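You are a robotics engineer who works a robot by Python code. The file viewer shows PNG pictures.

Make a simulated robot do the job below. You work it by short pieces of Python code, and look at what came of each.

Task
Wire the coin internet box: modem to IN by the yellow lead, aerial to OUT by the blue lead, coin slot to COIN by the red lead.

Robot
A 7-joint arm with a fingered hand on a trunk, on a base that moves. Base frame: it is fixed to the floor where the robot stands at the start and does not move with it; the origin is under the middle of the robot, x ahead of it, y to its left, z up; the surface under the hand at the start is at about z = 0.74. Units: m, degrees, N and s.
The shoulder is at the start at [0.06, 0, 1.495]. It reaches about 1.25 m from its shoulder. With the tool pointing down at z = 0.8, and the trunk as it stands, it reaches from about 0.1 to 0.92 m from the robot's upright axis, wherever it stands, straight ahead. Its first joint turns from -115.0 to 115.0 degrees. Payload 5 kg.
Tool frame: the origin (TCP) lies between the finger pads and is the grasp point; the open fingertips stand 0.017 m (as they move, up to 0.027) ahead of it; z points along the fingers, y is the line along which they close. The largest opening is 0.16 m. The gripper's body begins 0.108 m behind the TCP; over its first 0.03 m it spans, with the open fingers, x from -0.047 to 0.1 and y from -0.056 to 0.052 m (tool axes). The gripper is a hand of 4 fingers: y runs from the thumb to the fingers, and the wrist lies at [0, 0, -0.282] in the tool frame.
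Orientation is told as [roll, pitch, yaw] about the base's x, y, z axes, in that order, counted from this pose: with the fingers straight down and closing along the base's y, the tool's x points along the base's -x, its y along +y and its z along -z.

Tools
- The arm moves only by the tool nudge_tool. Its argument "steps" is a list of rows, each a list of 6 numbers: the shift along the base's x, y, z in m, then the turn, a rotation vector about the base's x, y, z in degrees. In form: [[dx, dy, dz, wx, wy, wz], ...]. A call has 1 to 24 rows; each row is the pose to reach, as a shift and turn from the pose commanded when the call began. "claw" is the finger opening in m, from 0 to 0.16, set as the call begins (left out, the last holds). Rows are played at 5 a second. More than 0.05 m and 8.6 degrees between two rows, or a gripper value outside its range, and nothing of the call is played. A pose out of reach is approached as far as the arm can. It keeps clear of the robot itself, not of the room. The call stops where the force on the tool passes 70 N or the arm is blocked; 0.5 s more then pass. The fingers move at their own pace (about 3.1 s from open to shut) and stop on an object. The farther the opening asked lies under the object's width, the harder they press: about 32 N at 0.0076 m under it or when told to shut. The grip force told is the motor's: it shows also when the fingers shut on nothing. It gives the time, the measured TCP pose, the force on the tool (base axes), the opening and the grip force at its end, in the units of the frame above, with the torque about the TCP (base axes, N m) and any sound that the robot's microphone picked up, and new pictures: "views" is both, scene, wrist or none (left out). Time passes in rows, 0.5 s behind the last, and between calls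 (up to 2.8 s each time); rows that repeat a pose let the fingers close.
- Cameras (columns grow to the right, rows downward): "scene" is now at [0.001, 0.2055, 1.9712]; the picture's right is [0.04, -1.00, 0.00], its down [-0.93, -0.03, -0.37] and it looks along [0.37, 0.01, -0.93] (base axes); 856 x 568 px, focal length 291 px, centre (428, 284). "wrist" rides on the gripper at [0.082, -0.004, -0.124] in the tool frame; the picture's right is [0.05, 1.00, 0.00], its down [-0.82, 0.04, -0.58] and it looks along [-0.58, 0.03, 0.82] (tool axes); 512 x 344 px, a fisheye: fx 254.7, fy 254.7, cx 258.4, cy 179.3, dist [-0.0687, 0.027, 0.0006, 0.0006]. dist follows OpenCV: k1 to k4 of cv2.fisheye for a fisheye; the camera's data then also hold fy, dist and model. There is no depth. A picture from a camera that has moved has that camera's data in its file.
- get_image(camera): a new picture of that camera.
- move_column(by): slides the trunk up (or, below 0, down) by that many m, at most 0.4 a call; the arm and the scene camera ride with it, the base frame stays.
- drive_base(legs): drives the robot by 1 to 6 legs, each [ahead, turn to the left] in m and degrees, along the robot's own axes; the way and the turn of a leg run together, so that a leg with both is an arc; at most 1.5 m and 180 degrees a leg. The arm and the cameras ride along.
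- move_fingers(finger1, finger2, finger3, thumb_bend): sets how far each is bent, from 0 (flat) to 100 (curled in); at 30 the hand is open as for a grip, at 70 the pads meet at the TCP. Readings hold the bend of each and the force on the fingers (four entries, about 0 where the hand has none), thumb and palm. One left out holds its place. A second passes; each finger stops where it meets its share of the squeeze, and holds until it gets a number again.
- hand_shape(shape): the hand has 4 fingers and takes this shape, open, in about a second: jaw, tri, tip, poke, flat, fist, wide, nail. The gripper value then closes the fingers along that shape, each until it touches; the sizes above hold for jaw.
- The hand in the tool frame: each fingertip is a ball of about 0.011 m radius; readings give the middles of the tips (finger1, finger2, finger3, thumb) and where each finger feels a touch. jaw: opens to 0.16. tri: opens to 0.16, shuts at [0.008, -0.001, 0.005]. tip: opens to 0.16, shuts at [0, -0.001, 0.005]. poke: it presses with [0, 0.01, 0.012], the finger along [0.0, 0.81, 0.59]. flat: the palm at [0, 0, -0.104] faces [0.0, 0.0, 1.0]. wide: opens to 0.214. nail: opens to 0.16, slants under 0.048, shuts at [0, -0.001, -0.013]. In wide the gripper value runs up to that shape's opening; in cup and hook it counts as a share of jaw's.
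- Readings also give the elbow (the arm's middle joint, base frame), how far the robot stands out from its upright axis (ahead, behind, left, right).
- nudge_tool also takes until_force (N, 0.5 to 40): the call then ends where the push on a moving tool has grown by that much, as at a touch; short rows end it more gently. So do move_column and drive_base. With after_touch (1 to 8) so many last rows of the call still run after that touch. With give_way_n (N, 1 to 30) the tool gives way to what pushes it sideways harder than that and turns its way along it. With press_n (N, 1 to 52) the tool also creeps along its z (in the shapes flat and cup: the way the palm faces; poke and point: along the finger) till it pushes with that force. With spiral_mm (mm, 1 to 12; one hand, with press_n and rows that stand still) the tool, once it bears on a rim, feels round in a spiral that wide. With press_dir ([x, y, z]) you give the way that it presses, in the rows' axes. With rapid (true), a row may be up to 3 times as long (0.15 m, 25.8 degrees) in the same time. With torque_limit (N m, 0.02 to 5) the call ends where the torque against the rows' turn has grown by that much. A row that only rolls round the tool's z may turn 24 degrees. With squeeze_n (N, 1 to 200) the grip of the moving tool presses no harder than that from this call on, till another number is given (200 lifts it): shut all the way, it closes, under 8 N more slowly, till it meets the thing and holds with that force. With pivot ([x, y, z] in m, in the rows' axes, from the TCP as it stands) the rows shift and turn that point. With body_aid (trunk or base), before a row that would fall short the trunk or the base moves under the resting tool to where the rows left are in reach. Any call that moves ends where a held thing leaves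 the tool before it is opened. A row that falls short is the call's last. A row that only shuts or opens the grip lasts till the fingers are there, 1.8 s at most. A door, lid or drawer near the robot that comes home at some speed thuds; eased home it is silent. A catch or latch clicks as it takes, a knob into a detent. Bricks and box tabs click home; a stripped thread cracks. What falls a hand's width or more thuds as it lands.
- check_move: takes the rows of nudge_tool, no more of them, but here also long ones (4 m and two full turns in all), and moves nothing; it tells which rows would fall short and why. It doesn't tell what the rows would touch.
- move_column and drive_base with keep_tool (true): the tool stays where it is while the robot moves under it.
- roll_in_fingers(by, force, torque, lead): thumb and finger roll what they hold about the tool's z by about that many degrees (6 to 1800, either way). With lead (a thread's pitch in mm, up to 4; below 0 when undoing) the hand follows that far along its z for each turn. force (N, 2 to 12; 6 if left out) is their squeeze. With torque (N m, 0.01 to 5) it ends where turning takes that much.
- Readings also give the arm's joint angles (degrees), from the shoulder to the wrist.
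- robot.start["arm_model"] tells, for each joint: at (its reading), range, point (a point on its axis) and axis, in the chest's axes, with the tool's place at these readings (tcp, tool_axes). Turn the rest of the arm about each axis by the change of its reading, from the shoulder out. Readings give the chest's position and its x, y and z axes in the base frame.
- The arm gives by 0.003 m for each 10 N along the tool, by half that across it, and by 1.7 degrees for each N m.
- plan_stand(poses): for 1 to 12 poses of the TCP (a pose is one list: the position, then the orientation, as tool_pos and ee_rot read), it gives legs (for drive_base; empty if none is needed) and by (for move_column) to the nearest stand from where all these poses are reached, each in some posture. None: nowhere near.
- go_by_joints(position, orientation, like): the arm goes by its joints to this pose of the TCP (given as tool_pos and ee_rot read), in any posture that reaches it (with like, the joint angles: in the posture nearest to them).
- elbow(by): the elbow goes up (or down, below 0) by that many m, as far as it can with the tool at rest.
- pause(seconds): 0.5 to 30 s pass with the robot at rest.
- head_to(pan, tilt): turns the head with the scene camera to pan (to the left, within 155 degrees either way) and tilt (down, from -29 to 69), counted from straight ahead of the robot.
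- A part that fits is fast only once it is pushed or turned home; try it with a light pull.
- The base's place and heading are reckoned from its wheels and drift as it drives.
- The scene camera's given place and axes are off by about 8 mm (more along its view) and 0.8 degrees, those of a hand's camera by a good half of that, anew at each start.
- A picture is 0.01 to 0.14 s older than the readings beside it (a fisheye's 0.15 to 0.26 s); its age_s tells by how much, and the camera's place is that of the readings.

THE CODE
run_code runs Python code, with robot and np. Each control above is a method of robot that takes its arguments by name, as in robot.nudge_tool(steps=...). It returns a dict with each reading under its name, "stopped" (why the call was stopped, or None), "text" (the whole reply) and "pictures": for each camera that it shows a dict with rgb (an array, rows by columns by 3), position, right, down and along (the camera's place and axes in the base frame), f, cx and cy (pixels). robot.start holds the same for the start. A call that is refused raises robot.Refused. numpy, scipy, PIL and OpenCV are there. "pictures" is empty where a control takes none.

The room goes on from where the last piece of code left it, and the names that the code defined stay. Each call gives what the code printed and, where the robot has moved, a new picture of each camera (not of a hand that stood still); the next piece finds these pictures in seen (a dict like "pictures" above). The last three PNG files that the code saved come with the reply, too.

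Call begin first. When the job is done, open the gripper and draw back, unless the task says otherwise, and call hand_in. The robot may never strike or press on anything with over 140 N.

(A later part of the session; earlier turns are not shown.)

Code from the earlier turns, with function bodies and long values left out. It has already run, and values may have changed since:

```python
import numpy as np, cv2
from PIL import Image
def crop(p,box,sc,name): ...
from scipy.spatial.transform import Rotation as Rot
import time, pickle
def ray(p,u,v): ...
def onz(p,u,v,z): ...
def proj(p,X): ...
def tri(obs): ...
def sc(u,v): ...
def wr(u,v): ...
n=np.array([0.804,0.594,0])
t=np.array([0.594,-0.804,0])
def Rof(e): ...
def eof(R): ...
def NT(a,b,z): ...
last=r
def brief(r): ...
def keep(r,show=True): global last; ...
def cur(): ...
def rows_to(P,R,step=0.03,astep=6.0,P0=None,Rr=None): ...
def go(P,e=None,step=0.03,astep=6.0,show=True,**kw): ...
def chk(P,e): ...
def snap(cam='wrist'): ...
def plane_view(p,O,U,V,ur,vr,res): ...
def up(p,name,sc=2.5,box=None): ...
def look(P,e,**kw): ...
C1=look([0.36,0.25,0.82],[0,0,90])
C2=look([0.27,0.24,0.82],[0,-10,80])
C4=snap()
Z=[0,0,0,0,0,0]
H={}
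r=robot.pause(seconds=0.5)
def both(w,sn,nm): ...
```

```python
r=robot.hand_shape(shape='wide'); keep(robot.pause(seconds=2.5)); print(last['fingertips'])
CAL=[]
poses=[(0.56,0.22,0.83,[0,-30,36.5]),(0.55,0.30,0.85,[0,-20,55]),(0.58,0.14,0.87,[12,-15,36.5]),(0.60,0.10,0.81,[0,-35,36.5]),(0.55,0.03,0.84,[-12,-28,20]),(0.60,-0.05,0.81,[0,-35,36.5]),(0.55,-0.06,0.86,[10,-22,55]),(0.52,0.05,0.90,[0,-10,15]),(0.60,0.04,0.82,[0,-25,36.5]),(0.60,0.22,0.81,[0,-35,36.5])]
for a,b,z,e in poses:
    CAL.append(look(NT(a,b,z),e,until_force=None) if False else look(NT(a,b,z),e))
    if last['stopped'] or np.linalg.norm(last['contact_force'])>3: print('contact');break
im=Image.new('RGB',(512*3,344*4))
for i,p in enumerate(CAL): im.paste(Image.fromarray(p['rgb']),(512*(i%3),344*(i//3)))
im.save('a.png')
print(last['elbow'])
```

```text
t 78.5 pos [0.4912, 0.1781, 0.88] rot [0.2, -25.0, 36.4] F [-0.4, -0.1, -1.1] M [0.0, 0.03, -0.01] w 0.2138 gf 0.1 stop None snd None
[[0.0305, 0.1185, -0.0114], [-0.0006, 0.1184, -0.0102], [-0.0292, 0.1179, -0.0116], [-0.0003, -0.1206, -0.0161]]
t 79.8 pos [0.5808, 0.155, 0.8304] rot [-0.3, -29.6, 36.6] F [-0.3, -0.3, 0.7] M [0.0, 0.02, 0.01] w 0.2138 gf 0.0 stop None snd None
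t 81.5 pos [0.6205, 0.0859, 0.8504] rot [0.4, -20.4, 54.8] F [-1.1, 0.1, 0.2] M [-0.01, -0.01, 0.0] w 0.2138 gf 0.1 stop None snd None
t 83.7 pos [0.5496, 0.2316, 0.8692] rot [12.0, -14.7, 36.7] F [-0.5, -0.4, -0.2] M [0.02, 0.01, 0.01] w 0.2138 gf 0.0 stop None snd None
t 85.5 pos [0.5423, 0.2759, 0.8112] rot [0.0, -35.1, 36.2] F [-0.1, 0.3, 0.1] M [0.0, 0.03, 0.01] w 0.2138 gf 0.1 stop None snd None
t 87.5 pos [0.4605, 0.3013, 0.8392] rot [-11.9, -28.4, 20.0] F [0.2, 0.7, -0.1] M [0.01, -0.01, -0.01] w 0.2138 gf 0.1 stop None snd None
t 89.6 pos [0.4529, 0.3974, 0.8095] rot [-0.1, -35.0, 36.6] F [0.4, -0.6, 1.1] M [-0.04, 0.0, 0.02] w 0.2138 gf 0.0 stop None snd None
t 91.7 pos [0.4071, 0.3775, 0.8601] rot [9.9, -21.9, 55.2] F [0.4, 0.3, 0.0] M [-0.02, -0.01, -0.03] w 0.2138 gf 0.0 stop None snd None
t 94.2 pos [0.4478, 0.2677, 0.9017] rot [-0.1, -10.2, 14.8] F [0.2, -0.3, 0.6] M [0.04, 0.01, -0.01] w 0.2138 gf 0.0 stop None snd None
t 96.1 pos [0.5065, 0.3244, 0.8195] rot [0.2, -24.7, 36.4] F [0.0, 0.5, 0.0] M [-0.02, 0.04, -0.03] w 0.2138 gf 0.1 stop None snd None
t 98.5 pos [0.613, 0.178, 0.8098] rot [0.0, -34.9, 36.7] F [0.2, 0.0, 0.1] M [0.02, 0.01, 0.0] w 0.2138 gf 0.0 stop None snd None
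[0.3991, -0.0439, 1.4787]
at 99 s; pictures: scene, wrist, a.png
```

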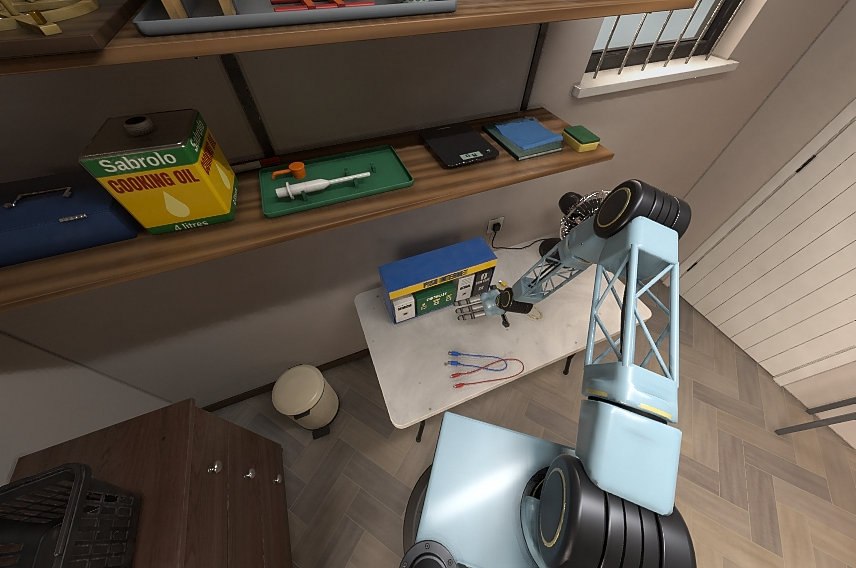

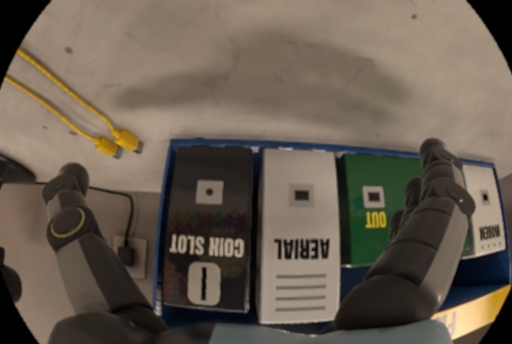

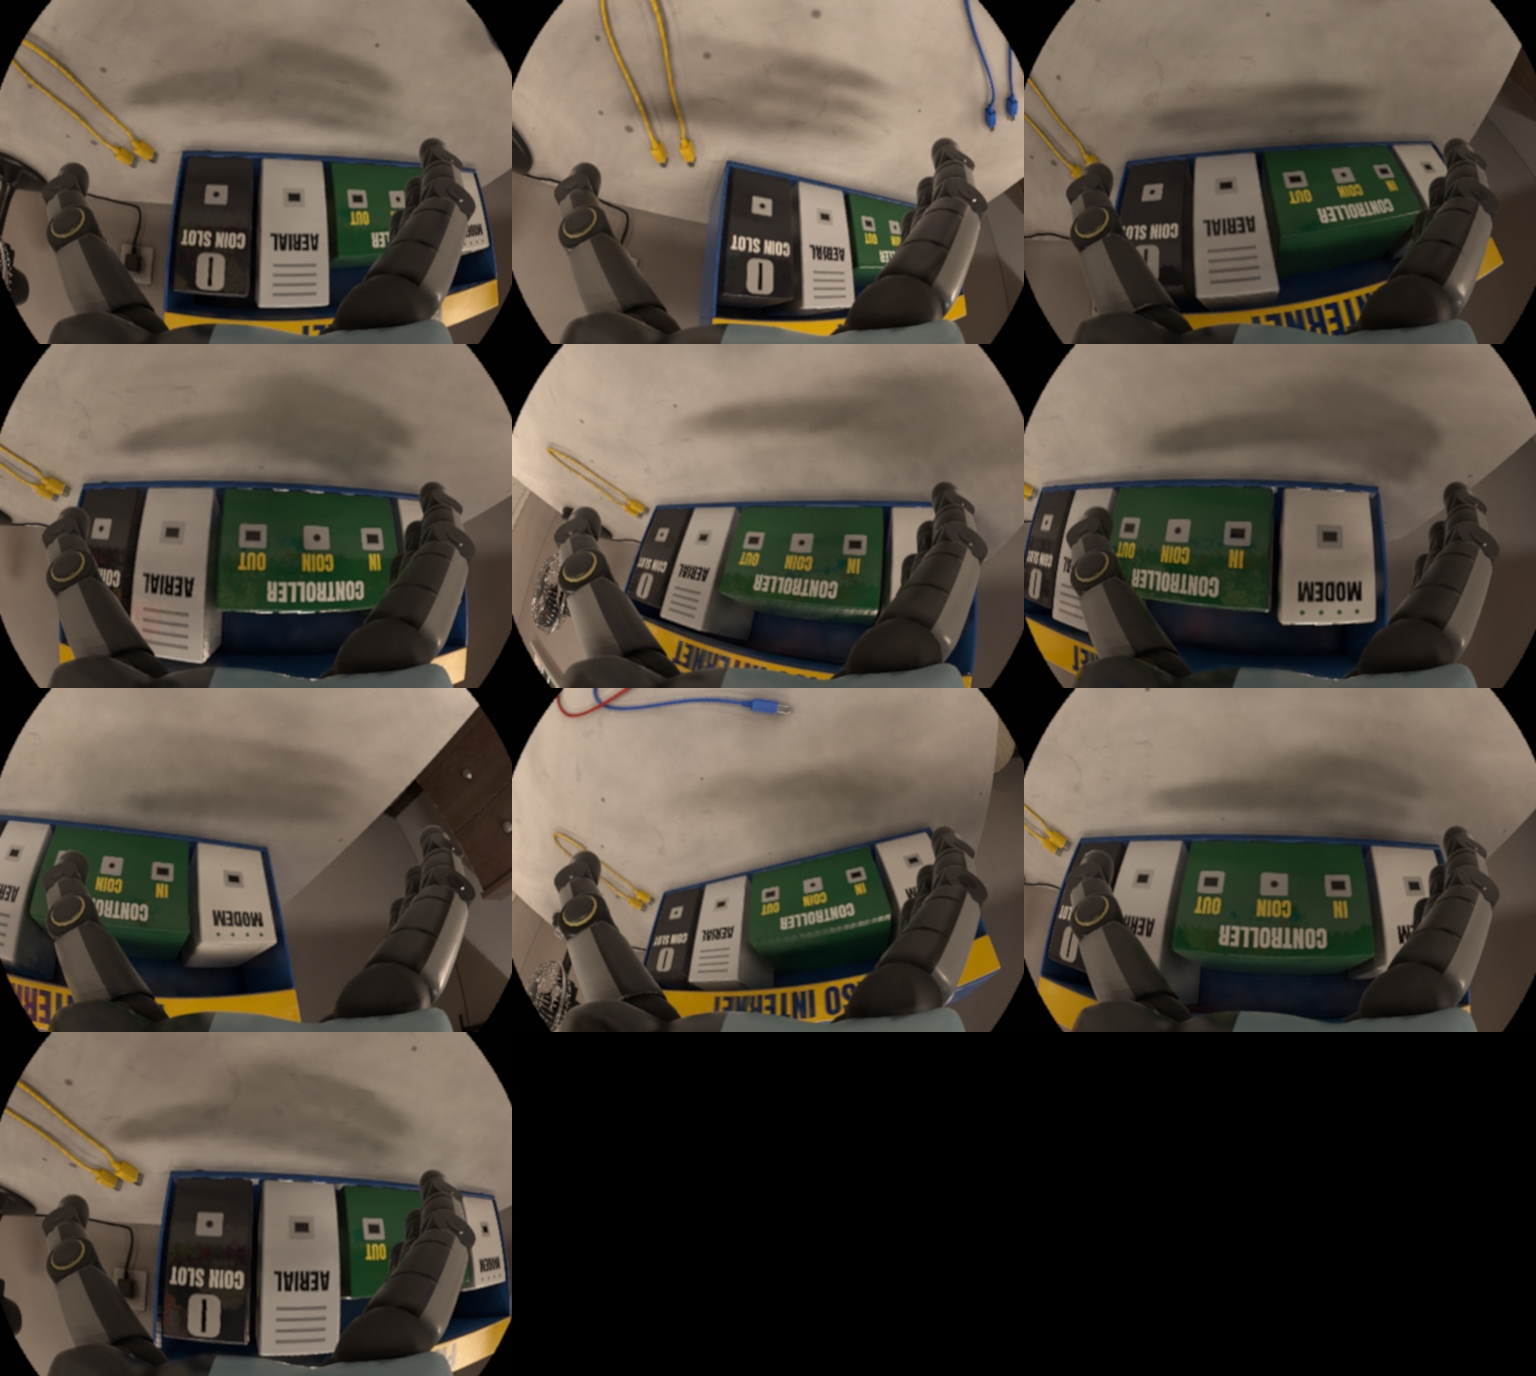

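```python
from scipy import ndimage as ndi
from scipy.optimize import least_squares
def darkc(p,u,v,rad=9):
    g=p['rgb'].astype(float).mean(2); S=4
    u0,v0=int(round(u))-rad-3,int(round(v))-rad-3; L=2*rad+7
    if u0<0 or v0<0 or u0+L>g.shape[1] or v0+L>g.shape[0]: return None
    w=cv2.resize(g[v0:v0+L,u0:u0+L],None,fx=S,fy=S,interpolation=cv2.INTER_CUBIC)
    yy,xx=np.mgrid[:L*S,:L*S]; X=(xx+.5)/S-.5+u0; Y=(yy+.5)/S-.5+v0
    d=np.hypot(X-u,Y-v); ws=ndi.gaussian_filter(w,2)
    i=np.unravel_index(np.argmin(np.where(d<3.0,ws,1e9)),w.shape)
    lo=ws[i]; hi=np.percentile(ws[d<rad+2],75)
    lab,_=ndi.label(ws<(lo+hi)/2); m=lab==lab[i]
    if m[0].any() or m[-1].any() or m[:,0].any() or m[:,-1].any() or hi-lo<10: return None
    return np.array([X[m].mean(),Y[m].mean()]),m.sum()/S/S
raw={ # mosaic coordinates
'slot':{0:(215,194),1:(761,206),2:(1152,191),3:(101,528),4:(663,534),5:(1047,522),7:(676,912),9:(209,1223)},
'aerial':{0:(294,197),1:(824,216),2:(1226,185),3:(172,532),4:(703,537),6:(14,853),7:(721,903),8:(1143,878),9:(302,1227)},
'OUT':{0:(357,198),1:(868,223),2:(1296,179),3:(253,535),4:(753,540),5:(1130,527),7:(769,894),8:(1211,882),9:(373,1229)},
'COIN':{2:(1343,175),3:(317,537),4:(802,543),5:(1177,530),6:(112,866),7:(812,885),8:(1274,884)},
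'IN':{2:(1384,171),3:(372,539),4:(855,545),5:(1238,533),6:(163,871),7:(856,875),8:(1338,885)},
'modem':{5:(1330,537),6:(233,878),7:(912,860),8:(1413,886),9:(485,1229)},
's1':{0:(103,69),1:(706,56),7:(603,800),9:(68,1082)},
's2':{0:(377,45),2:(1268,14),4:(675,406),7:(702,779),9:(414,1048)},
's3':{0:(66,127),1:(629,128)}}
OBS=[]
for k,d in raw.items():
    for i,(u,v) in d.items():
        c=darkc(CAL[i],u-512*(i%3),v-344*(i//3),9 if k[1:].isdigit()==False else 5)
        if c is not None: OBS.append((k,CAL[i],c[0]))
        else: print('miss',k,i)
names=list(raw)
X0={k:tri([(p,*c) for kk,p,c in OBS if kk==k])[0] for k in names}
# nominal mount
def mount(p):
    R=Rof(p['ee_rot']);return R.T@(p['position']-p['tool_pos']),R.T@np.stack([p['right'],p['down'],p['along']],1)
for p in CAL[:4]: print(mount(p)[0],Rot.from_matrix(mount(p)[1]).as_rotvec(degrees=True))
def corr(p,c):
    q=dict(p); M=np.stack([p['right'],p['down'],p['along']],1)
    q['position']=p['position']+M@c[:3]; M2=M@Rot.from_rotvec(c[3:6]).as_matrix()
    q['right'],q['down'],q['along']=M2.T
    return q
def fit(OBS,names,X0,prior=True):
    views=[]; 
    for k,p,c in OBS:
        if not any(p is v for v in views): views.append(p)
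    vi=[[p is v for v in views].index(True) for k,p,c in OBS]
    nv=len(views);nn=len(names)
    def res(x):
        c=x[:6];P=x[6:6+3*nn].reshape(-1,3);E=x[6+3*nn:].reshape(-1,6)
        qs=[corr(v,c+E[j]) for j,v in enumerate(views)]
        o=[(proj(qs[j],P[names.index(k)])-uv)/0.3 for (k,p,uv),j in zip(OBS,vi)]
        return np.concatenate(o+[c[:3]/0.004,c[3:]/0.008,(E[:,:3]/0.0005).ravel(),(E[:,3:]/0.002).ravel()])
    x0=np.concatenate([np.zeros(6)]+[X0[k] for k in names]+[np.zeros(6*nv)])
    s=least_squares(res,x0,loss='soft_l1',f_scale=2,x_scale=1e-3)
    cov=np.linalg.inv(s.jac.T@s.jac); sd=np.sqrt(np.diag(cov))
    print('cal',s.x[:3]*1000,np.degrees(s.x[3:6]),'sd',sd[:3]*1000,np.degrees(sd[3:6]),'rms px',0.3*np.sqrt(np.mean(s.fun[:2*len(OBS)]**2)))
    E=s.x[6+3*nn:].reshape(-1,6); print('view noise',E[:,:3].std(0)*1000,np.degrees(E[:,3:].std(0)))
    PT={k:s.x[6+3*i:9+3*i] for i,k in enumerate(names)}
    for i,k in enumerate(names): print(k,PT[k],'n,t',round(PT[k]@n,4),round(PT[k]@t,4),sd[6+3*i:9+3*i]*1000)
    return s.x[:6],PT
CC,PT=fit(OBS,names,X0)
```

```text
miss s3 0
[ 0.0814 -0.0039 -0.124 ] [-28.2042 -26.6632  84.0556]
[ 0.0832 -0.004  -0.1238] [-28.1415 -26.8324  83.9726]
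[ 0.0828 -0.0028 -0.1248] [-28.0614 -26.7808  84.1426]
[ 0.0828 -0.0048 -0.124 ] [-28.0948 -26.6904  84.0675]
code15:56: RuntimeWarning: invalid value encountered in sqrt
  cov=np.linalg.inv(s.jac.T@s.jac); sd=np.sqrt(np.diag(cov))
cal [ 5.4293 -2.0192 -6.0631] [-0.2531  0.3875 -0.1424] sd [1.0791 1.4702 1.0665] [0.1756 0.1244 0.1231] rms px 4.409875609188453
view noise [0.4013 0.2103 0.2364] [0.0394 0.0687 0.0565]
slot [0.6932 0.196  0.8004] n,t 0.6737 0.2542 [1.0361 1.059  1.421 ]
aerial [0.642  0.2624 0.8004] n,t 0.672 0.1703 [0.995  0.9823 1.3683]
OUT [0.5961 0.3217 0.8003] n,t 0.6704 0.0955 [0.9969 0.9554 1.3596]
COIN [0.5607 0.3676 0.8002] n,t 0.6691 0.0375 [1.059  0.9485 1.3728]
IN [0.5253 0.4135 0.8001] n,t 0.668 -0.0205 [1.0932 0.9936 1.3964]
modem [0.4751 0.4784 0.8001] n,t 0.6661 -0.1024 [1.1458 1.2791 1.4642]
s1 [0.65   0.0374 0.739 ] n,t 0.5448 0.356 [1.1586 1.1847 1.648 ]
s2 [0.4884 0.1996 0.7404] n,t 0.5113 0.1296 [1.0655 1.0777 1.4397]
s3 [1.1371 0.1366 0.4663] n,t 0.9954 0.5656 [nan nan nan]
at 99 s; pictures: none, as the robot has not moved
```

```python
OBS=[o for o in OBS if o[0]!='s3']; names.remove('s3')
CC,PT=fit(OBS,names,X0)
# add more views (C1,C2,C4) with spots
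extra={'s2':[(C1,283,189),(C2,137,295),(C4,1082,40)],'s1':[(C4,802,89)],'OUT':[(C1,107,522),(C2,103,564)],'COIN':[(C2,178,609)],'s3':[(C4,452,307),(CAL[1],117*2.5,128*2.5),(CAL[0],66*2.5,127*2.5)]}
for k,l in extra.items():
    for p,u,v in l:
        c=darkc(p,u/2.5-.3,v/2.5-.3,9 if k[0]!='s' else 6)
        if c is None: print('miss',k); continue
        OBS.append((k,p,c[0]))
        if k in PT: print(k,c[0]-proj(corr(p,CC),PT[k]))
X0=dict(PT)
if sum(o[0]=='s3' for o in OBS)>1: names.append('s3'); X0['s3']=tri([(corr(p,CC),*c) for kk,p,c in OBS if kk=='s3'])[0]
else: OBS=[o for o in OBS if o[0]!='s3']
CC,PT=fit(OBS,names,X0)
```

```text
cal [ 5.4293 -2.0192 -6.0631] [-0.2531  0.3875 -0.1424] sd [1.0791 1.4702 1.0665] [0.1756 0.1244 0.1231] rms px 4.450520482683923
view noise [0.4013 0.2103 0.2364] [0.0394 0.0687 0.0565]
slot [0.6932 0.196  0.8004] n,t 0.6737 0.2542 [1.0361 1.059  1.421 ]
aerial [0.642  0.2624 0.8004] n,t 0.672 0.1703 [0.995  0.9823 1.3683]
OUT [0.5961 0.3217 0.8003] n,t 0.6704 0.0955 [0.9969 0.9554 1.3596]
COIN [0.5607 0.3676 0.8002] n,t 0.6691 0.0375 [1.059  0.9485 1.3728]
IN [0.5253 0.4135 0.8001] n,t 0.668 -0.0205 [1.0932 0.9936 1.3964]
modem [0.4751 0.4784 0.8001] n,t 0.6661 -0.1024 [1.1458 1.2791 1.4642]
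s1 [0.65   0.0374 0.739 ] n,t 0.5448 0.356 [1.1586 1.1847 1.648 ]
s2 [0.4884 0.1996 0.7404] n,t 0.5113 0.1296 [1.0655 1.0777 1.4397]
s2 [0.4443 0.4103]
s2 [1.2374 0.4006]
s2 [ -51.7199 -106.2406]
s1 [1.3891 0.7235]
OUT [0.1485 0.2631]
OUT [0.7479 0.5555]
COIN [0.636  0.6276]
miss s3
cal [ 5.0378 -3.0637 -6.5614] [-0.3736  0.5177  0.0614] sd [0.7162 1.2732 0.8123] [0.1678 0.1088 0.0997] rms px 10.502819873734127
view noise [0.5395 0.3538 1.1504] [0.0457 0.0929 0.4765]
slot [0.692  0.1955 0.7997] n,t 0.6725 0.2538 [0.8862 0.759  1.2438]
aerial [0.6411 0.262  0.7998] n,t 0.6711 0.1702 [0.7982 0.7255 1.214 ]
OUT [0.5954 0.3212 0.7999] n,t 0.6695 0.0954 [0.7966 0.7125 1.209 ]
COIN [0.56   0.3671 0.8   ] n,t 0.6684 0.0375 [0.8662 0.7206 1.2258]
IN [0.5246 0.4131 0.8002] n,t 0.6672 -0.0205 [0.903  0.7814 1.2467]
modem [0.4743 0.4777 0.8005] n,t 0.6651 -0.1023 [0.9526 1.0927 1.297 ]
s1 [0.6451 0.0388 0.7417] n,t 0.5417 0.352 [1.3868 0.7899 1.5938]
s2 [0.4879 0.1997 0.7389] n,t 0.5109 0.1293 [0.7009 0.6542 1.3001]
s3 [0.7922 0.0476 0.7382] n,t 0.6652 0.4323 [3.7728 1.5823 3.6288]
at 99 s; pictures: none, as the robot has not moved
```

```python
good=[]
for k,p,c in OBS:
    e=c-proj(corr(p,CC),PT[k])
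    if np.linalg.norm(e)>3.5: print('drop',k,e)
    else: good.append((k,p,c))
cnt={k:sum(o[0]==k for o in good) for k in names};print(cnt)
names=[k for k in names if cnt[k]>1 and k not in('s3',)]; OBS=[o for o in good if o[0] in names]
CC,PT=fit(OBS,names,PT)
socks=['modem','IN','COIN','OUT','aerial','slot']
Sx=np.array([PT[k] for k in socks]); u_,s_,vt=np.linalg.svd(Sx[:,:2]-Sx[:,:2].mean(0)); tt=vt[0]*np.sign(vt[0]@t[:2])
T=np.array([tt[0],tt[1],0]);N=np.array([-tt[1],tt[0],0]);PSI=np.degrees(np.arctan2(N[1],N[0]));print(PSI,Sx@N,Sx@T)
UZ=np.array([0,0,1.])
ims=[plane_view(corr(CAL[i],CC),PT[k],T,UZ,(-0.02,0.02),(-0.02,0.02),0.0001) for k,i in zip(socks,(5,8,8,8,9,9))]
Image.fromarray(np.vstack([np.hstack(ims[:3]),np.hstack(ims[3:])])).save('a.png')
v=plane_view(corr(C1,CC),[0.33,0.23,0.752],[1,0,0],[0,1,0],(-0.1,0.1),(-0.08,0.07),0.000166);Image.fromarray(v).save('b.png')
v=plane_view(corr(C4,CC),[0.77,0.10,0.752],[1,0,0],[0,1,0],(-0.1,0.1),(-0.075,0.075),0.000166);Image.fromarray(v).save('c.png')
```

```text
drop s1 [-4.4901 -0.5326]
drop s1 [  1.0359 -47.0037]
drop s2 [ -50.645  -105.1493]
drop s1 [-5.5731 -0.1476]
{'slot': 8, 'aerial': 9, 'OUT': 11, 'COIN': 8, 'IN': 7, 'modem': 5, 's1': 2, 's2': 7, 's3': 2}
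cal [ 5.4103 -1.7324 -6.4805] [-0.1144  0.4288 -0.0547] sd [0.7152 1.2584 0.8159] [0.1624 0.1076 0.1007] rms px 0.06833805604288436
view noise [0.3745 0.1708 0.1929] [0.038  0.068  0.0345]
slot [0.6927 0.1958 0.8   ] n,t 0.6733 0.2541 [0.862  0.7673 1.2353]
aerial [0.6415 0.2623 0.8   ] n,t 0.6716 0.1702 [0.8001 0.7251 1.204 ]
OUT [0.5957 0.3216 0.8001] n,t 0.67 0.0953 [0.8083 0.7075 1.2006]
COIN [0.5603 0.3675 0.8001] n,t 0.6688 0.0373 [0.8734 0.7156 1.2213]
IN [0.5249 0.4135 0.8001] n,t 0.6676 -0.0207 [0.9098 0.7752 1.2439]
modem [0.4747 0.4785 0.8002] n,t 0.6658 -0.1027 [0.9613 1.0843 1.2931]
s1 [0.6495 0.0372 0.7392] n,t 0.5443 0.3559 [3.4955 1.2499 3.166 ]
s2 [0.4878 0.1997 0.7401] n,t 0.5108 0.1292 [0.6929 0.6484 1.2718]
37.64799365280522 [0.6681 0.6682 0.6681 0.6681 0.6682 0.6681] [-0.0889 -0.0068  0.0512  0.1092  0.1842  0.2681]
at 99 s; pictures: a.png, b.png, c.png
```

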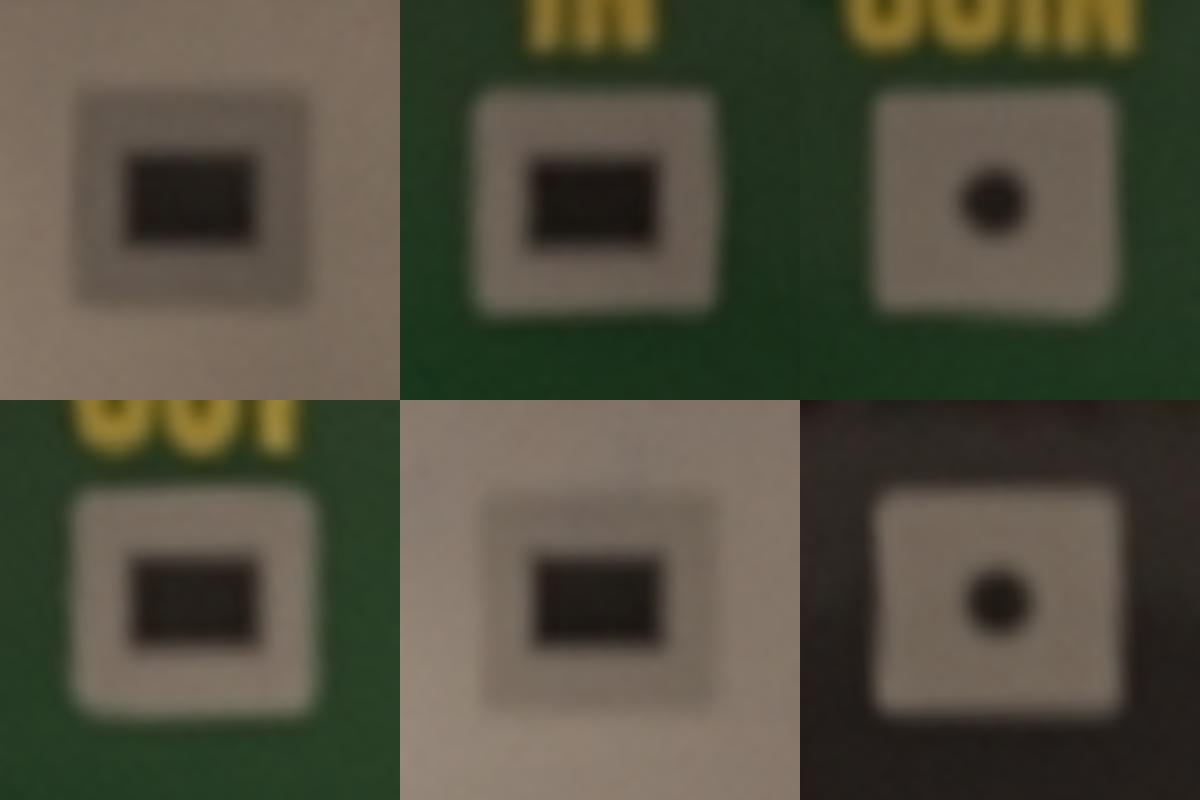

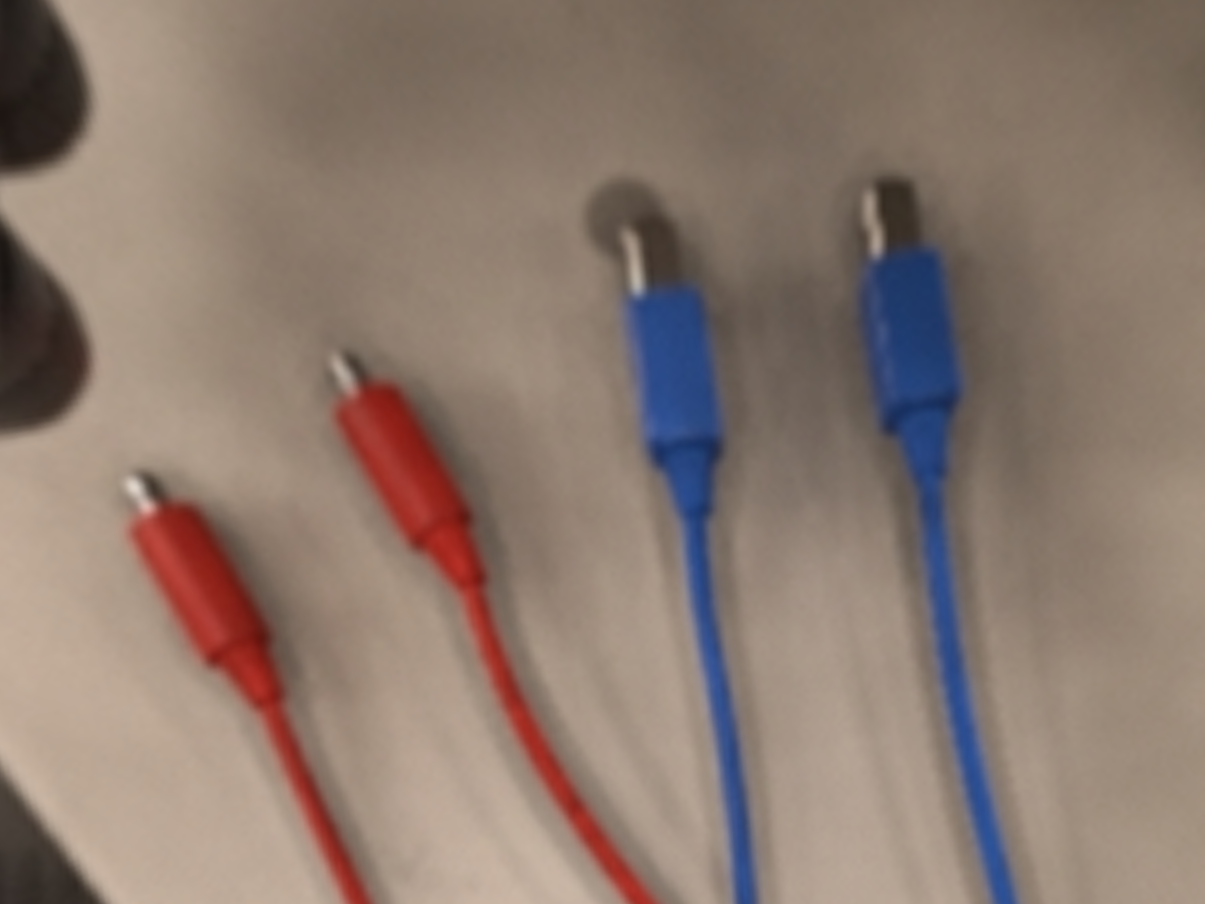

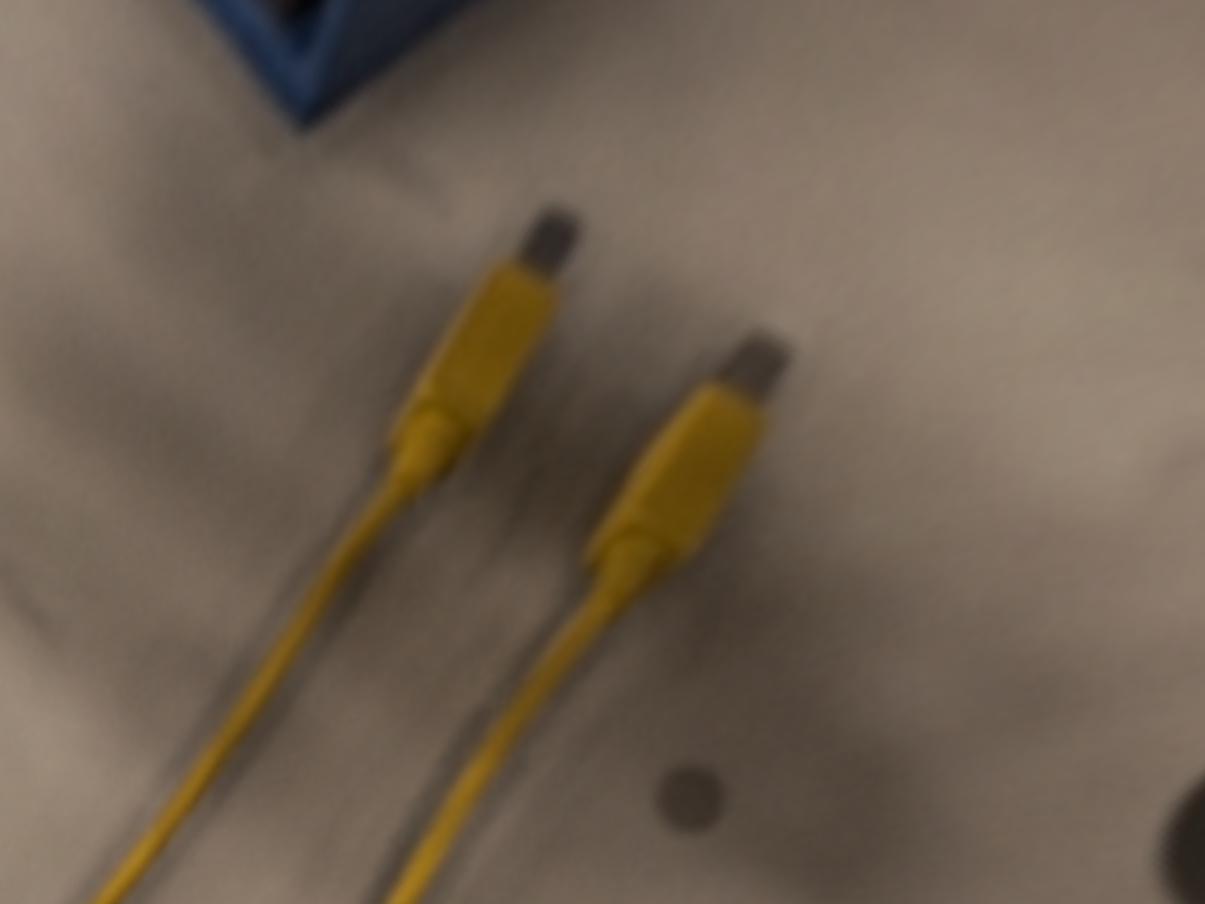

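```python
n=N;t=T
def snapc():
    return corr(snap(),CC)
def lookc(P,e,**kw):
    return corr(look(P,e,**kw),CC)
def hd(psi): return np.array([np.cos(np.radians(psi)),np.sin(np.radians(psi)),0])
def vview(p,X,half=0.03,size=600,upv=(0,0,1)):
    d=np.array(X)-p['position']; d/=np.linalg.norm(d)
    U=np.cross(d,upv);U/=np.linalg.norm(U);V=np.cross(U,d)
    return plane_view(p,X,U,V,(-half,half-1e-7),(-half,half-1e-7),2*half/size)[:size,:size]
BP=np.array([0.362,0.25,0.748])
go(NT(0.52,0.1,0.87),[0,-25,36.5])
D1=lookc(BP+hd(7)*0.045+[0,0,0.045],[0,-35,7])
D2=lookc(BP+hd(50)*0.045+[0,0,0.045],[0,-25,50])
D3=lookc(BP+hd(97)*0.045+[0,0,0.045],[0,-25,97])
D4=lookc(BP+hd(97)*0.06+[0,0,0.045],[0,10,97])
print(last['joint angles'],last['elbow'])
ims=[vview(p,BP,0.045,650) for p in (D1,D2,D3,D4)]
Image.fromarray(np.vstack([np.hstack(ims[:2]),np.hstack(ims[2:])])).save('a.png')
```

```text
t 100.7 pos [0.4724, 0.2404, 0.8703] rot [-0.4, -25.5, 36.8] F [-0.1, 0.0, 0.0] M [0.02, -0.01, -0.04] w 0.2138 gf 0.1 stop None snd None
t 102.3 pos [0.4062, 0.2541, 0.7923] rot [0.4, -34.6, 6.8] F [-0.5, -0.3, -0.9] M [-0.04, 0.0, -0.01] w 0.2138 gf 0.1 stop None snd None
t 104.8 pos [0.3901, 0.2843, 0.7926] rot [0.1, -24.9, 49.7] F [0.6, 1.2, 0.2] M [0.0, -0.01, -0.03] w 0.2138 gf 0.0 stop None snd None
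t 107.4 pos [0.3561, 0.2947, 0.7918] rot [0.2, -25.0, 97.2] F [-0.3, -0.8, -0.4] M [0.02, 0.02, -0.01] w 0.2138 gf 0.1 stop None snd None
t 109.7 pos [0.3562, 0.3102, 0.7947] rot [-0.1, 9.5, 97.1] F [0.8, -0.4, 0.5] M [-0.01, -0.02, 0.01] w 0.2138 gf 0.2 stop None snd None
[-42.5, 63.8, -3.2, 110.4, -25.1, 12.3, -121.2] [0.265, 0.3149, 1.526]
at 110 s; pictures: scene, wrist, a.png
```

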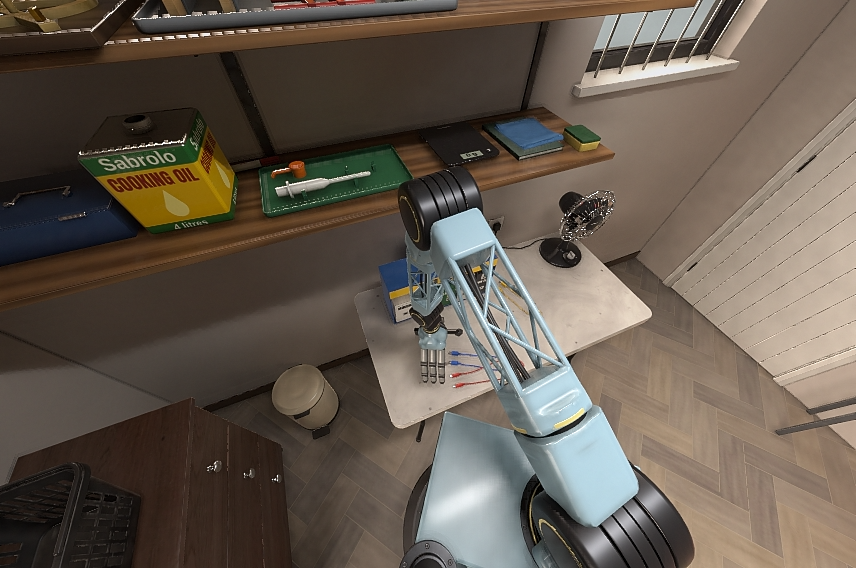

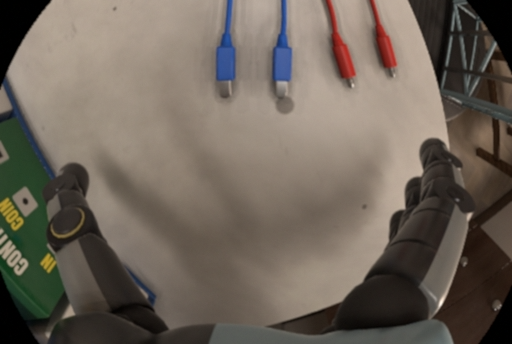

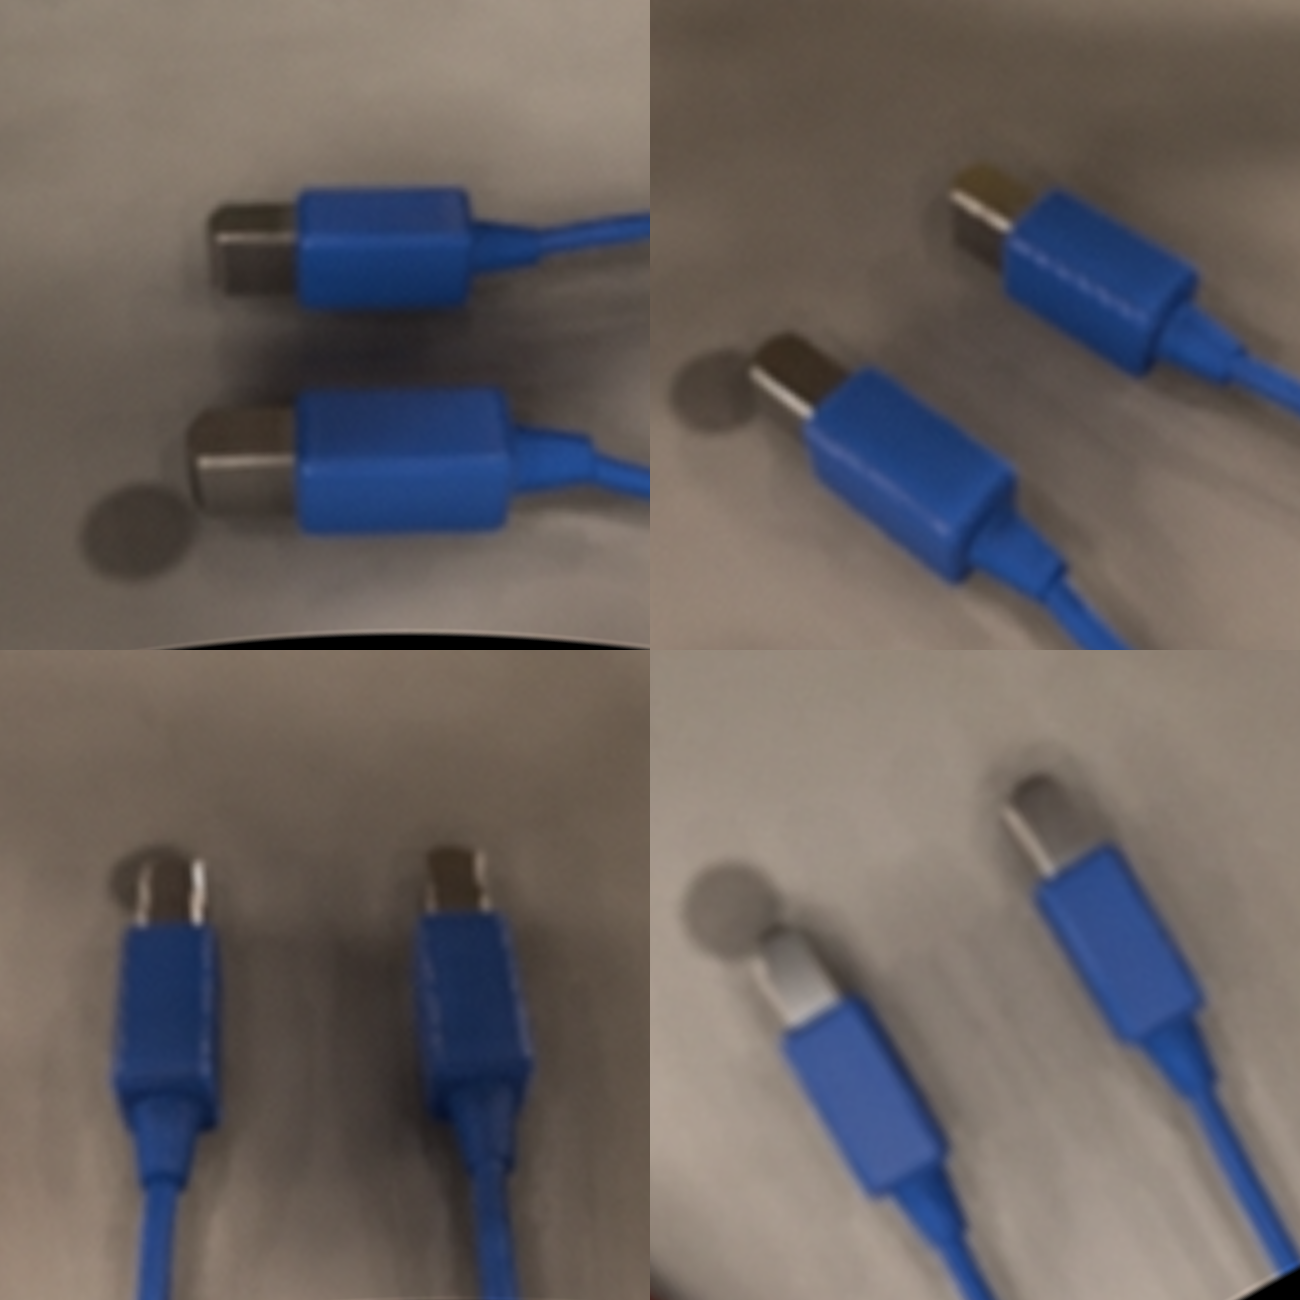

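```python
def vbasis(p,X,upv=(0,0,1)):
    d=np.array(X)-p['position']; d/=np.linalg.norm(d)
    U=np.cross(d,upv);U/=np.linalg.norm(U);V=np.cross(U,d);return d,U,V
def v2px(p,X,u,v,half,size,upv=(0,0,1)):
    d,U,V=vbasis(p,X,upv); s=2*half/size
    return proj(p,np.array(X)+U*(-half+u*s)+V*(half-v*s))
def w2v(p,X,Y,half,size,upv=(0,0,1)):
    d,U,V=vbasis(p,X,upv); s=2*half/size; Y=np.atleast_2d(Y)-p['position']; D=np.linalg.norm(np.array(X)-p['position'])
    k=D/(Y@d); return np.stack([((Y@U)*k+half)/s,(half-(Y@V)*k)/s],-1)
def colormap(rgb,col):
    f=rgb.astype(float)+4; r,g,b=f[...,0],f[...,1],f[...,2]; s=r+g+b
    if col=='blue': return np.clip(((b-r)/s+0.02)/0.25,0,1)
    if col=='yellow': return np.clip(((np.minimum(r,g*1.2)-b)/s-0.12)/0.25,0,1)
    if col=='red': return np.clip(((r-g)/s-0.08)/0.3,0,1)
for p in (D1,D2,D3,D4):
    d,U,V=vbasis(p,BP);print(np.degrees(np.arcsin(-d[2])),np.linalg.norm(BP-p['position']))
def cyl(x0,x1,r0,r1,m=16):
    a=np.linspace(0,2*np.pi,m,endpoint=False)
    return np.concatenate([np.stack([np.full(m,x0),r0*np.cos(a),r0*np.sin(a)],1),np.stack([np.full(m,x1),r1*np.cos(a),r1*np.sin(a)],1)])
def rbox(x0,x1,w,h,r=0.001):
    pts=[]
    for x in (x0,x1):
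        for sy in(-1,1):
            for sz in(-1,1):
                for a in (0,np.pi/4,np.pi/2): pts.append([x,sy*(w/2-r+r*np.cos(a)),sz*(h/2-r+r*np.sin(a))])
    return np.array(pts)
def sdf_hull(P2,Q):
    h=cv2.convexHull(P2.astype(np.float32),returnPoints=False).ravel(); Hh=P2[h]
    E=np.roll(Hh,-1,0)-Hh; L=np.linalg.norm(E,axis=1); k=L>1e-6; Hh=Hh[k];E=E[k]/L[k,None]
    Nn=np.stack([E[:,1],-E[:,0]],1); 
    if ((Hh.mean(0)-Hh)*Nn).sum(1).mean()>0: Nn=-Nn
    return (Q@Nn.T-(Hh*Nn).sum(1)).max(1)
def parts(dim,kind='box'):
    L,w,h=dim[:3]
    body=rbox(-L/2,L/2,w,h) if kind=='box' else cyl(-L/2,L/2,w/2,w/2)
    return [body,cyl(-L/2,-L/2-0.011,0.0045,0.003)]
def fitplug(views,col,c0,ypr0,dim0,free,kind='box',half=0.024,size=120,blur=1.5,mask=None,verbose=True):
    c0=np.array(c0,float); data=[]
    yy,xx=np.mgrid[:size,:size]; Q=np.stack([xx.ravel(),yy.ravel()],1).astype(float)
    x0=np.concatenate([c0*1000,ypr0,np.array(dim0)*1000]).astype(float)
    def pose(x): return x[:3]/1000,Rot.from_euler('ZYX',x[3:6],degrees=True).as_matrix(),x[6:9]/1000
    x=x0.copy()
    for it in range(2):
        c,R,dim=pose(x); data=[]
        for p in views:
            upv=R[:,0] if abs(vbasis(p,c)[0][2])>0.9 else (0,0,1)
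            m=colormap(vview(p,c,half,size,upv),col).ravel()
            ps=parts(dim,kind)
            sd=sdf_hull(w2v(p,c,c+ps[0]@R.T,half,size,upv),Q)
            sel=np.abs(sd)<(14 if it==0 else 8)
            data.append((p,c.copy(),upv,Q[sel],m[sel]))
        def res(z):
            y=x.copy();y[free]=z;c,R,dim=pose(y);o=[]
            for p,cc,upv,q,m in data:
                sd=np.min([sdf_hull(w2v(p,cc,c+pp@R.T,half,size,upv),q) for pp in parts(dim,kind)],0)
                o.append(1/(1+np.exp(np.clip(sd/blur*1.7,-30,30)))-m)
            return np.concatenate(o)
        s=least_squares(res,x[free],loss='soft_l1',f_scale=0.3,diff_step=None,x_scale=1.0,max_nfev=40)
        x[free]=s.x
    if verbose: print('fit c',x[:3],'ypr',x[3:6],'dim',x[6:],'rms',np.sqrt(np.mean(s.fun**2)))
    return x
def overlay(p,x,half=0.03,size=600,kind='box',tip=(0.012,0.008,0.012)):
    c=x[:3]/1000;R=Rot.from_euler('ZYX',x[3:6],degrees=True).as_matrix();dim=x[6:9]/1000
    upv=R[:,0] if abs(vbasis(p,c)[0][2])>0.9 else (0,0,1)
    im=vview(p,c,half,size,upv).copy(); im=np.clip(im*1.5,0,255).astype(np.uint8)
    for (x0,x1,w,h) in ((-dim[0]/2,dim[0]/2,dim[1],dim[2]),(dim[0]/2,dim[0]/2+tip[0],tip[1],tip[2])):
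        if kind=='box':
            P=np.array([[a,b*w/2,d*h/2] for a in(x0,x1) for b,d in((1,1),(1,-1),(-1,-1),(-1,1))]);m=4
        else: P=cyl(x0,x1,w/2,w/2);m=16
        q=w2v(p,c,c+P@R.T,half,size,upv)
        for i in range(m):
            for a,b in ((i,(i+1)%m),(m+i,m+(i+1)%m))+(((i,m+i),) if (m==4 or i%4==0) else ()):
                cv2.line(im,tuple(np.round(q[a]*16).astype(int)),tuple(np.round(q[b]*16).astype(int)),(0,255,0),1,cv2.LINE_AA,4)
    return im
t0=time.time()
bA=fitplug([D1,D2,D3,D4,corr(C1,CC)],'blue',[0.342,0.2385,0.748],[97,0,0],[0.026,0.013,0.015],list(range(9)))
bB=fitplug([D1,D2,D3,D4,corr(C1,CC)],'blue',[0.381,0.2445,0.748],[97,0,0],[0.026,0.013,0.015],list(range(9)))
print(time.time()-t0)
Image.fromarray(np.vstack([np.hstack([overlay(p,b,size=400) for p in (D1,D2,D3,D4)]) for b in (bA,bB)])).save('a.png')
```

```text
44.93363223265388 0.14294540935188252
54.27294185384501 0.15386862653181624
54.49675456454217 0.15245541036658236
88.7090011452081 0.18698623645608625
fit c [341.8011 239.3685 745.2167] ypr [98.8034  0.0714  0.8153] dim [24.8704 12.3672 15.5626] rms 0.14774990506497354
fit c [382.0009 245.682  744.9388] ypr [99.3276  0.052   3.4828] dim [25.1964 11.5082 16.0381] rms 0.1401345836199688
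2.1905550956726074
at 110 s; pictures: a.png
```

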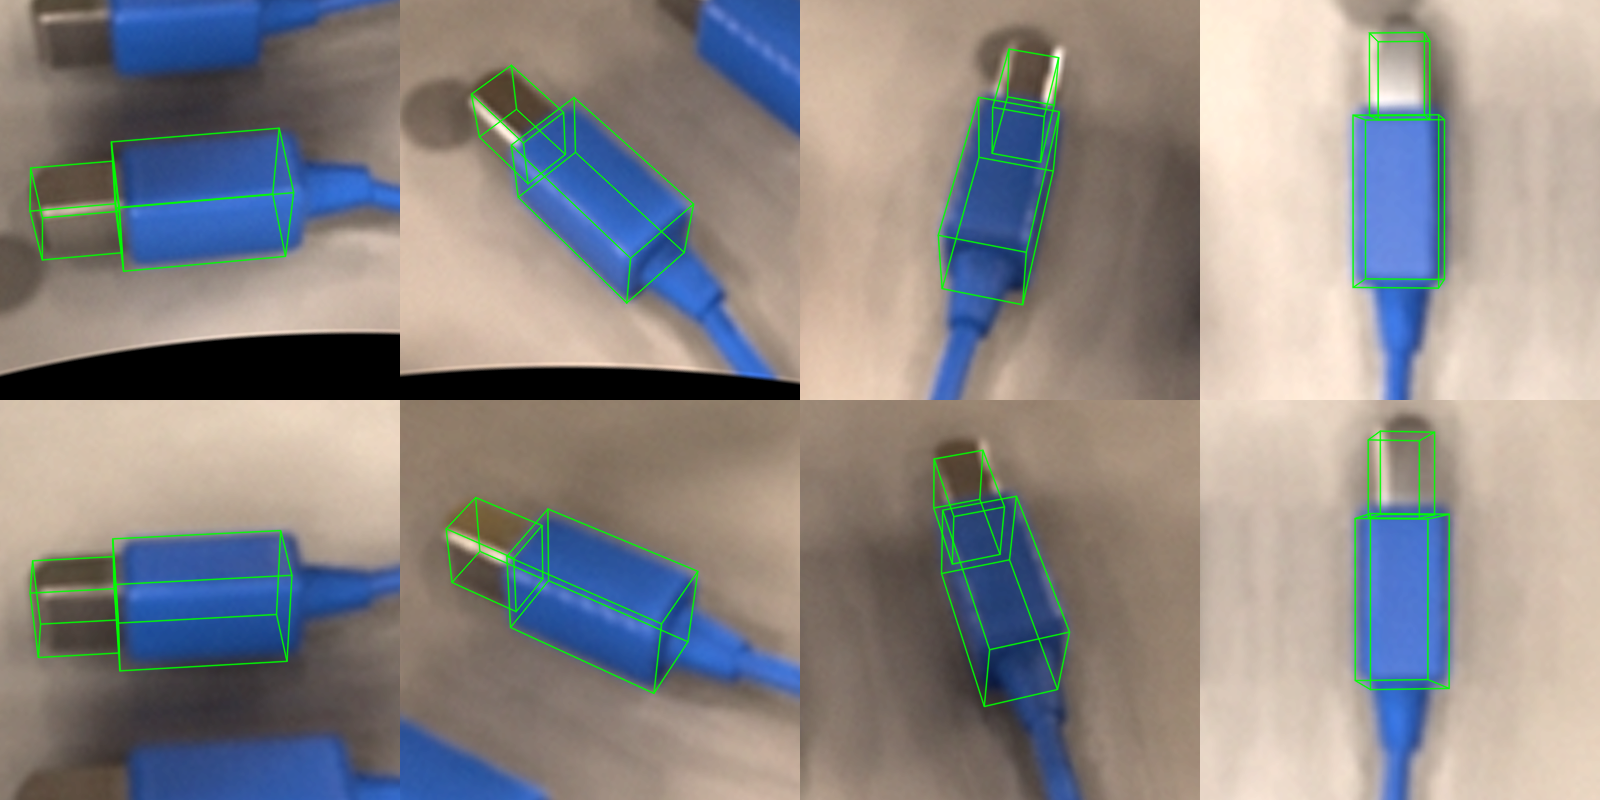

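```python
def fingers(sec=0,**kw):
    r=robot.move_fingers(**kw)
    if sec: r=robot.pause(seconds=sec)
    keep(r,False); print('bend',r['bend'],'ff',r['finger forces'],'tips',r['fingertips'],'w',r['grip_width'],'gf',r['gripper_force']); return r
def tipw(i,r=None):
    r=r or last
    return np.array(r['tool_pos'])+Rof(r['ee_rot'])@np.array(r['fingertips'][i])
def rel(d,nrows=1,w=(0,0,0),hold=0,show=True,**kw):
    rows=[[float(x) for x in list(np.array(d)*(i+1)/nrows)+list(np.array(w)*(i+1)/nrows)] for i in range(nrows)]
    rows+= [rows[-1]]*hold
    return keep(robot.nudge_tool(steps=rows,**kw),show)
go(NT(0.55,0.22,0.84),[0,-20,PSI])
robot.hand_shape(shape='tip'); keep(robot.nudge_tool(steps=[Z]*3,claw=0.04),False)
fingers(3,finger3=100,finger1=0,thumb_bend=40,finger2=62)
go(NT(0.56,0.22,0.77),[-8,-20,PSI])
print([tipw(i) for i in range(4)])
r=rel([0,0,-0.025],20,until_force=1.5); print(r['text'])
r=keep(robot.pause(seconds=1)); print(r['mean force'] if 'mean force' in r else r.keys(), r['finger forces'],[tipw(i) for i in range(4)])
E1=snapc()
```

```text
t 113.0 pos [0.569, 0.1623, 0.8374] rot [0.1, -19.6, 37.5] F [-0.3, -0.7, 0.3] M [-0.07, 0.04, -0.01] w 0.2138 gf 0.1 stop None snd None
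bend [0.0, 62.0, 91.0, 42.0] ff [0.1, 0.0, 0.1, 0.1, 0.0, 0.0] tips [[0.03, 0.1264, -0.0168], [-0.0004, 0.0262, 0.006], [-0.0306, -0.0257, -0.0304], [-0.0003, -0.0741, 0.0039]] w 0.1887 gf 0.1
t 122.6 pos [0.5776, 0.1682, 0.7719] rot [-8.0, -20.1, 37.9] F [-0.5, 0.7, -0.2] M [0.01, -0.03, 0.02] w 0.1887 gf 0.0 stop None snd None
[array([0.4773, 0.2517, 0.7607]), array([0.5651, 0.1903, 0.763 ]), array([0.5963, 0.1594, 0.8331]), array([0.6215, 0.1087, 0.7781])]
t 125.0 pos [0.5773, 0.1672, 0.7641] rot [-7.9, -20.1, 37.9] F [-0.7, -1.3, 3.2] M [0.05, 0.06, 0.05] w 0.1887 gf 1.4 stop stopped in row 10: the force on the tool changed by as much as was asked; the commanded pose now lies on the row's line, as far along as the tool got snd None
t: 125.0
tool_pos: [0.5773, 0.1672, 0.7641]
ee_rot: [-7.9, -20.1, 37.9]
contact_force: [-0.7, -1.3, 3.2]
moment: [0.05, 0.06, 0.05]
grip_width: 0.1887
gripper_force: 1.4
shape: fingers
bend: [0.0, 62.0, 100.0, 42.0]
finger forces: [0.0, 3.3, 0.1, 0.0, 0.1, 0.0]
fingertips: [[0.03, 0.1264, -0.0168], [0.0003, 0.0257, 0.0068], [-0.0298, -0.0255, -0.0532], [-0.0003, -0.0741, 0.0039]]
touch: [-, [0.006, 0.0248, 0.0192], -, -]
joint angles: [-14.9, 69.5, -0.9, 104.4, -4.8, -15.5, -106.9]
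elbow: [0.3845, 0.1229, 1.4787]
joints allow a turn about the tool's z of: [280.0, -160.0]
trunk travel left (down, up): [-0.699, 0.291]
robot x, y, heading: [-0.1352, 0.0021, -0.2]
stands out: [0.782, 0.31, 0.35, 0.35]
chest position: [-0.1407, 0.0002, 1.3429]
chest axes: [[1.0, -0.0015, 0.0], [0.0015, 1.0, -0.0001], [0.0, 0.0001, 1.0]]
head pan, tilt: [15.1, 52.0]
stopped in row 10: the force on the tool changed by as much as was asked; the commanded pose now lies on the row's line, as far along as the tool got
t 126.0 pos [0.5769, 0.1682, 0.7637] rot [-7.7, -20.1, 37.4] F [-1.0, 0.9, 3.4] M [0.08, 0.06, 0.02] w 0.1887 gf 2.1 stop None snd None
[-0.2, -0.41, 2.29] [0.0, 3.7, 0.0, 0.1, 0.0, 0.1] [array([0.4772, 0.2524, 0.7531]), array([0.5639, 0.1908, 0.7535]), array([0.5948, 0.1591, 0.8267]), array([0.6204, 0.1084, 0.7695])]
at 126 s; pictures: scene, wrist
```

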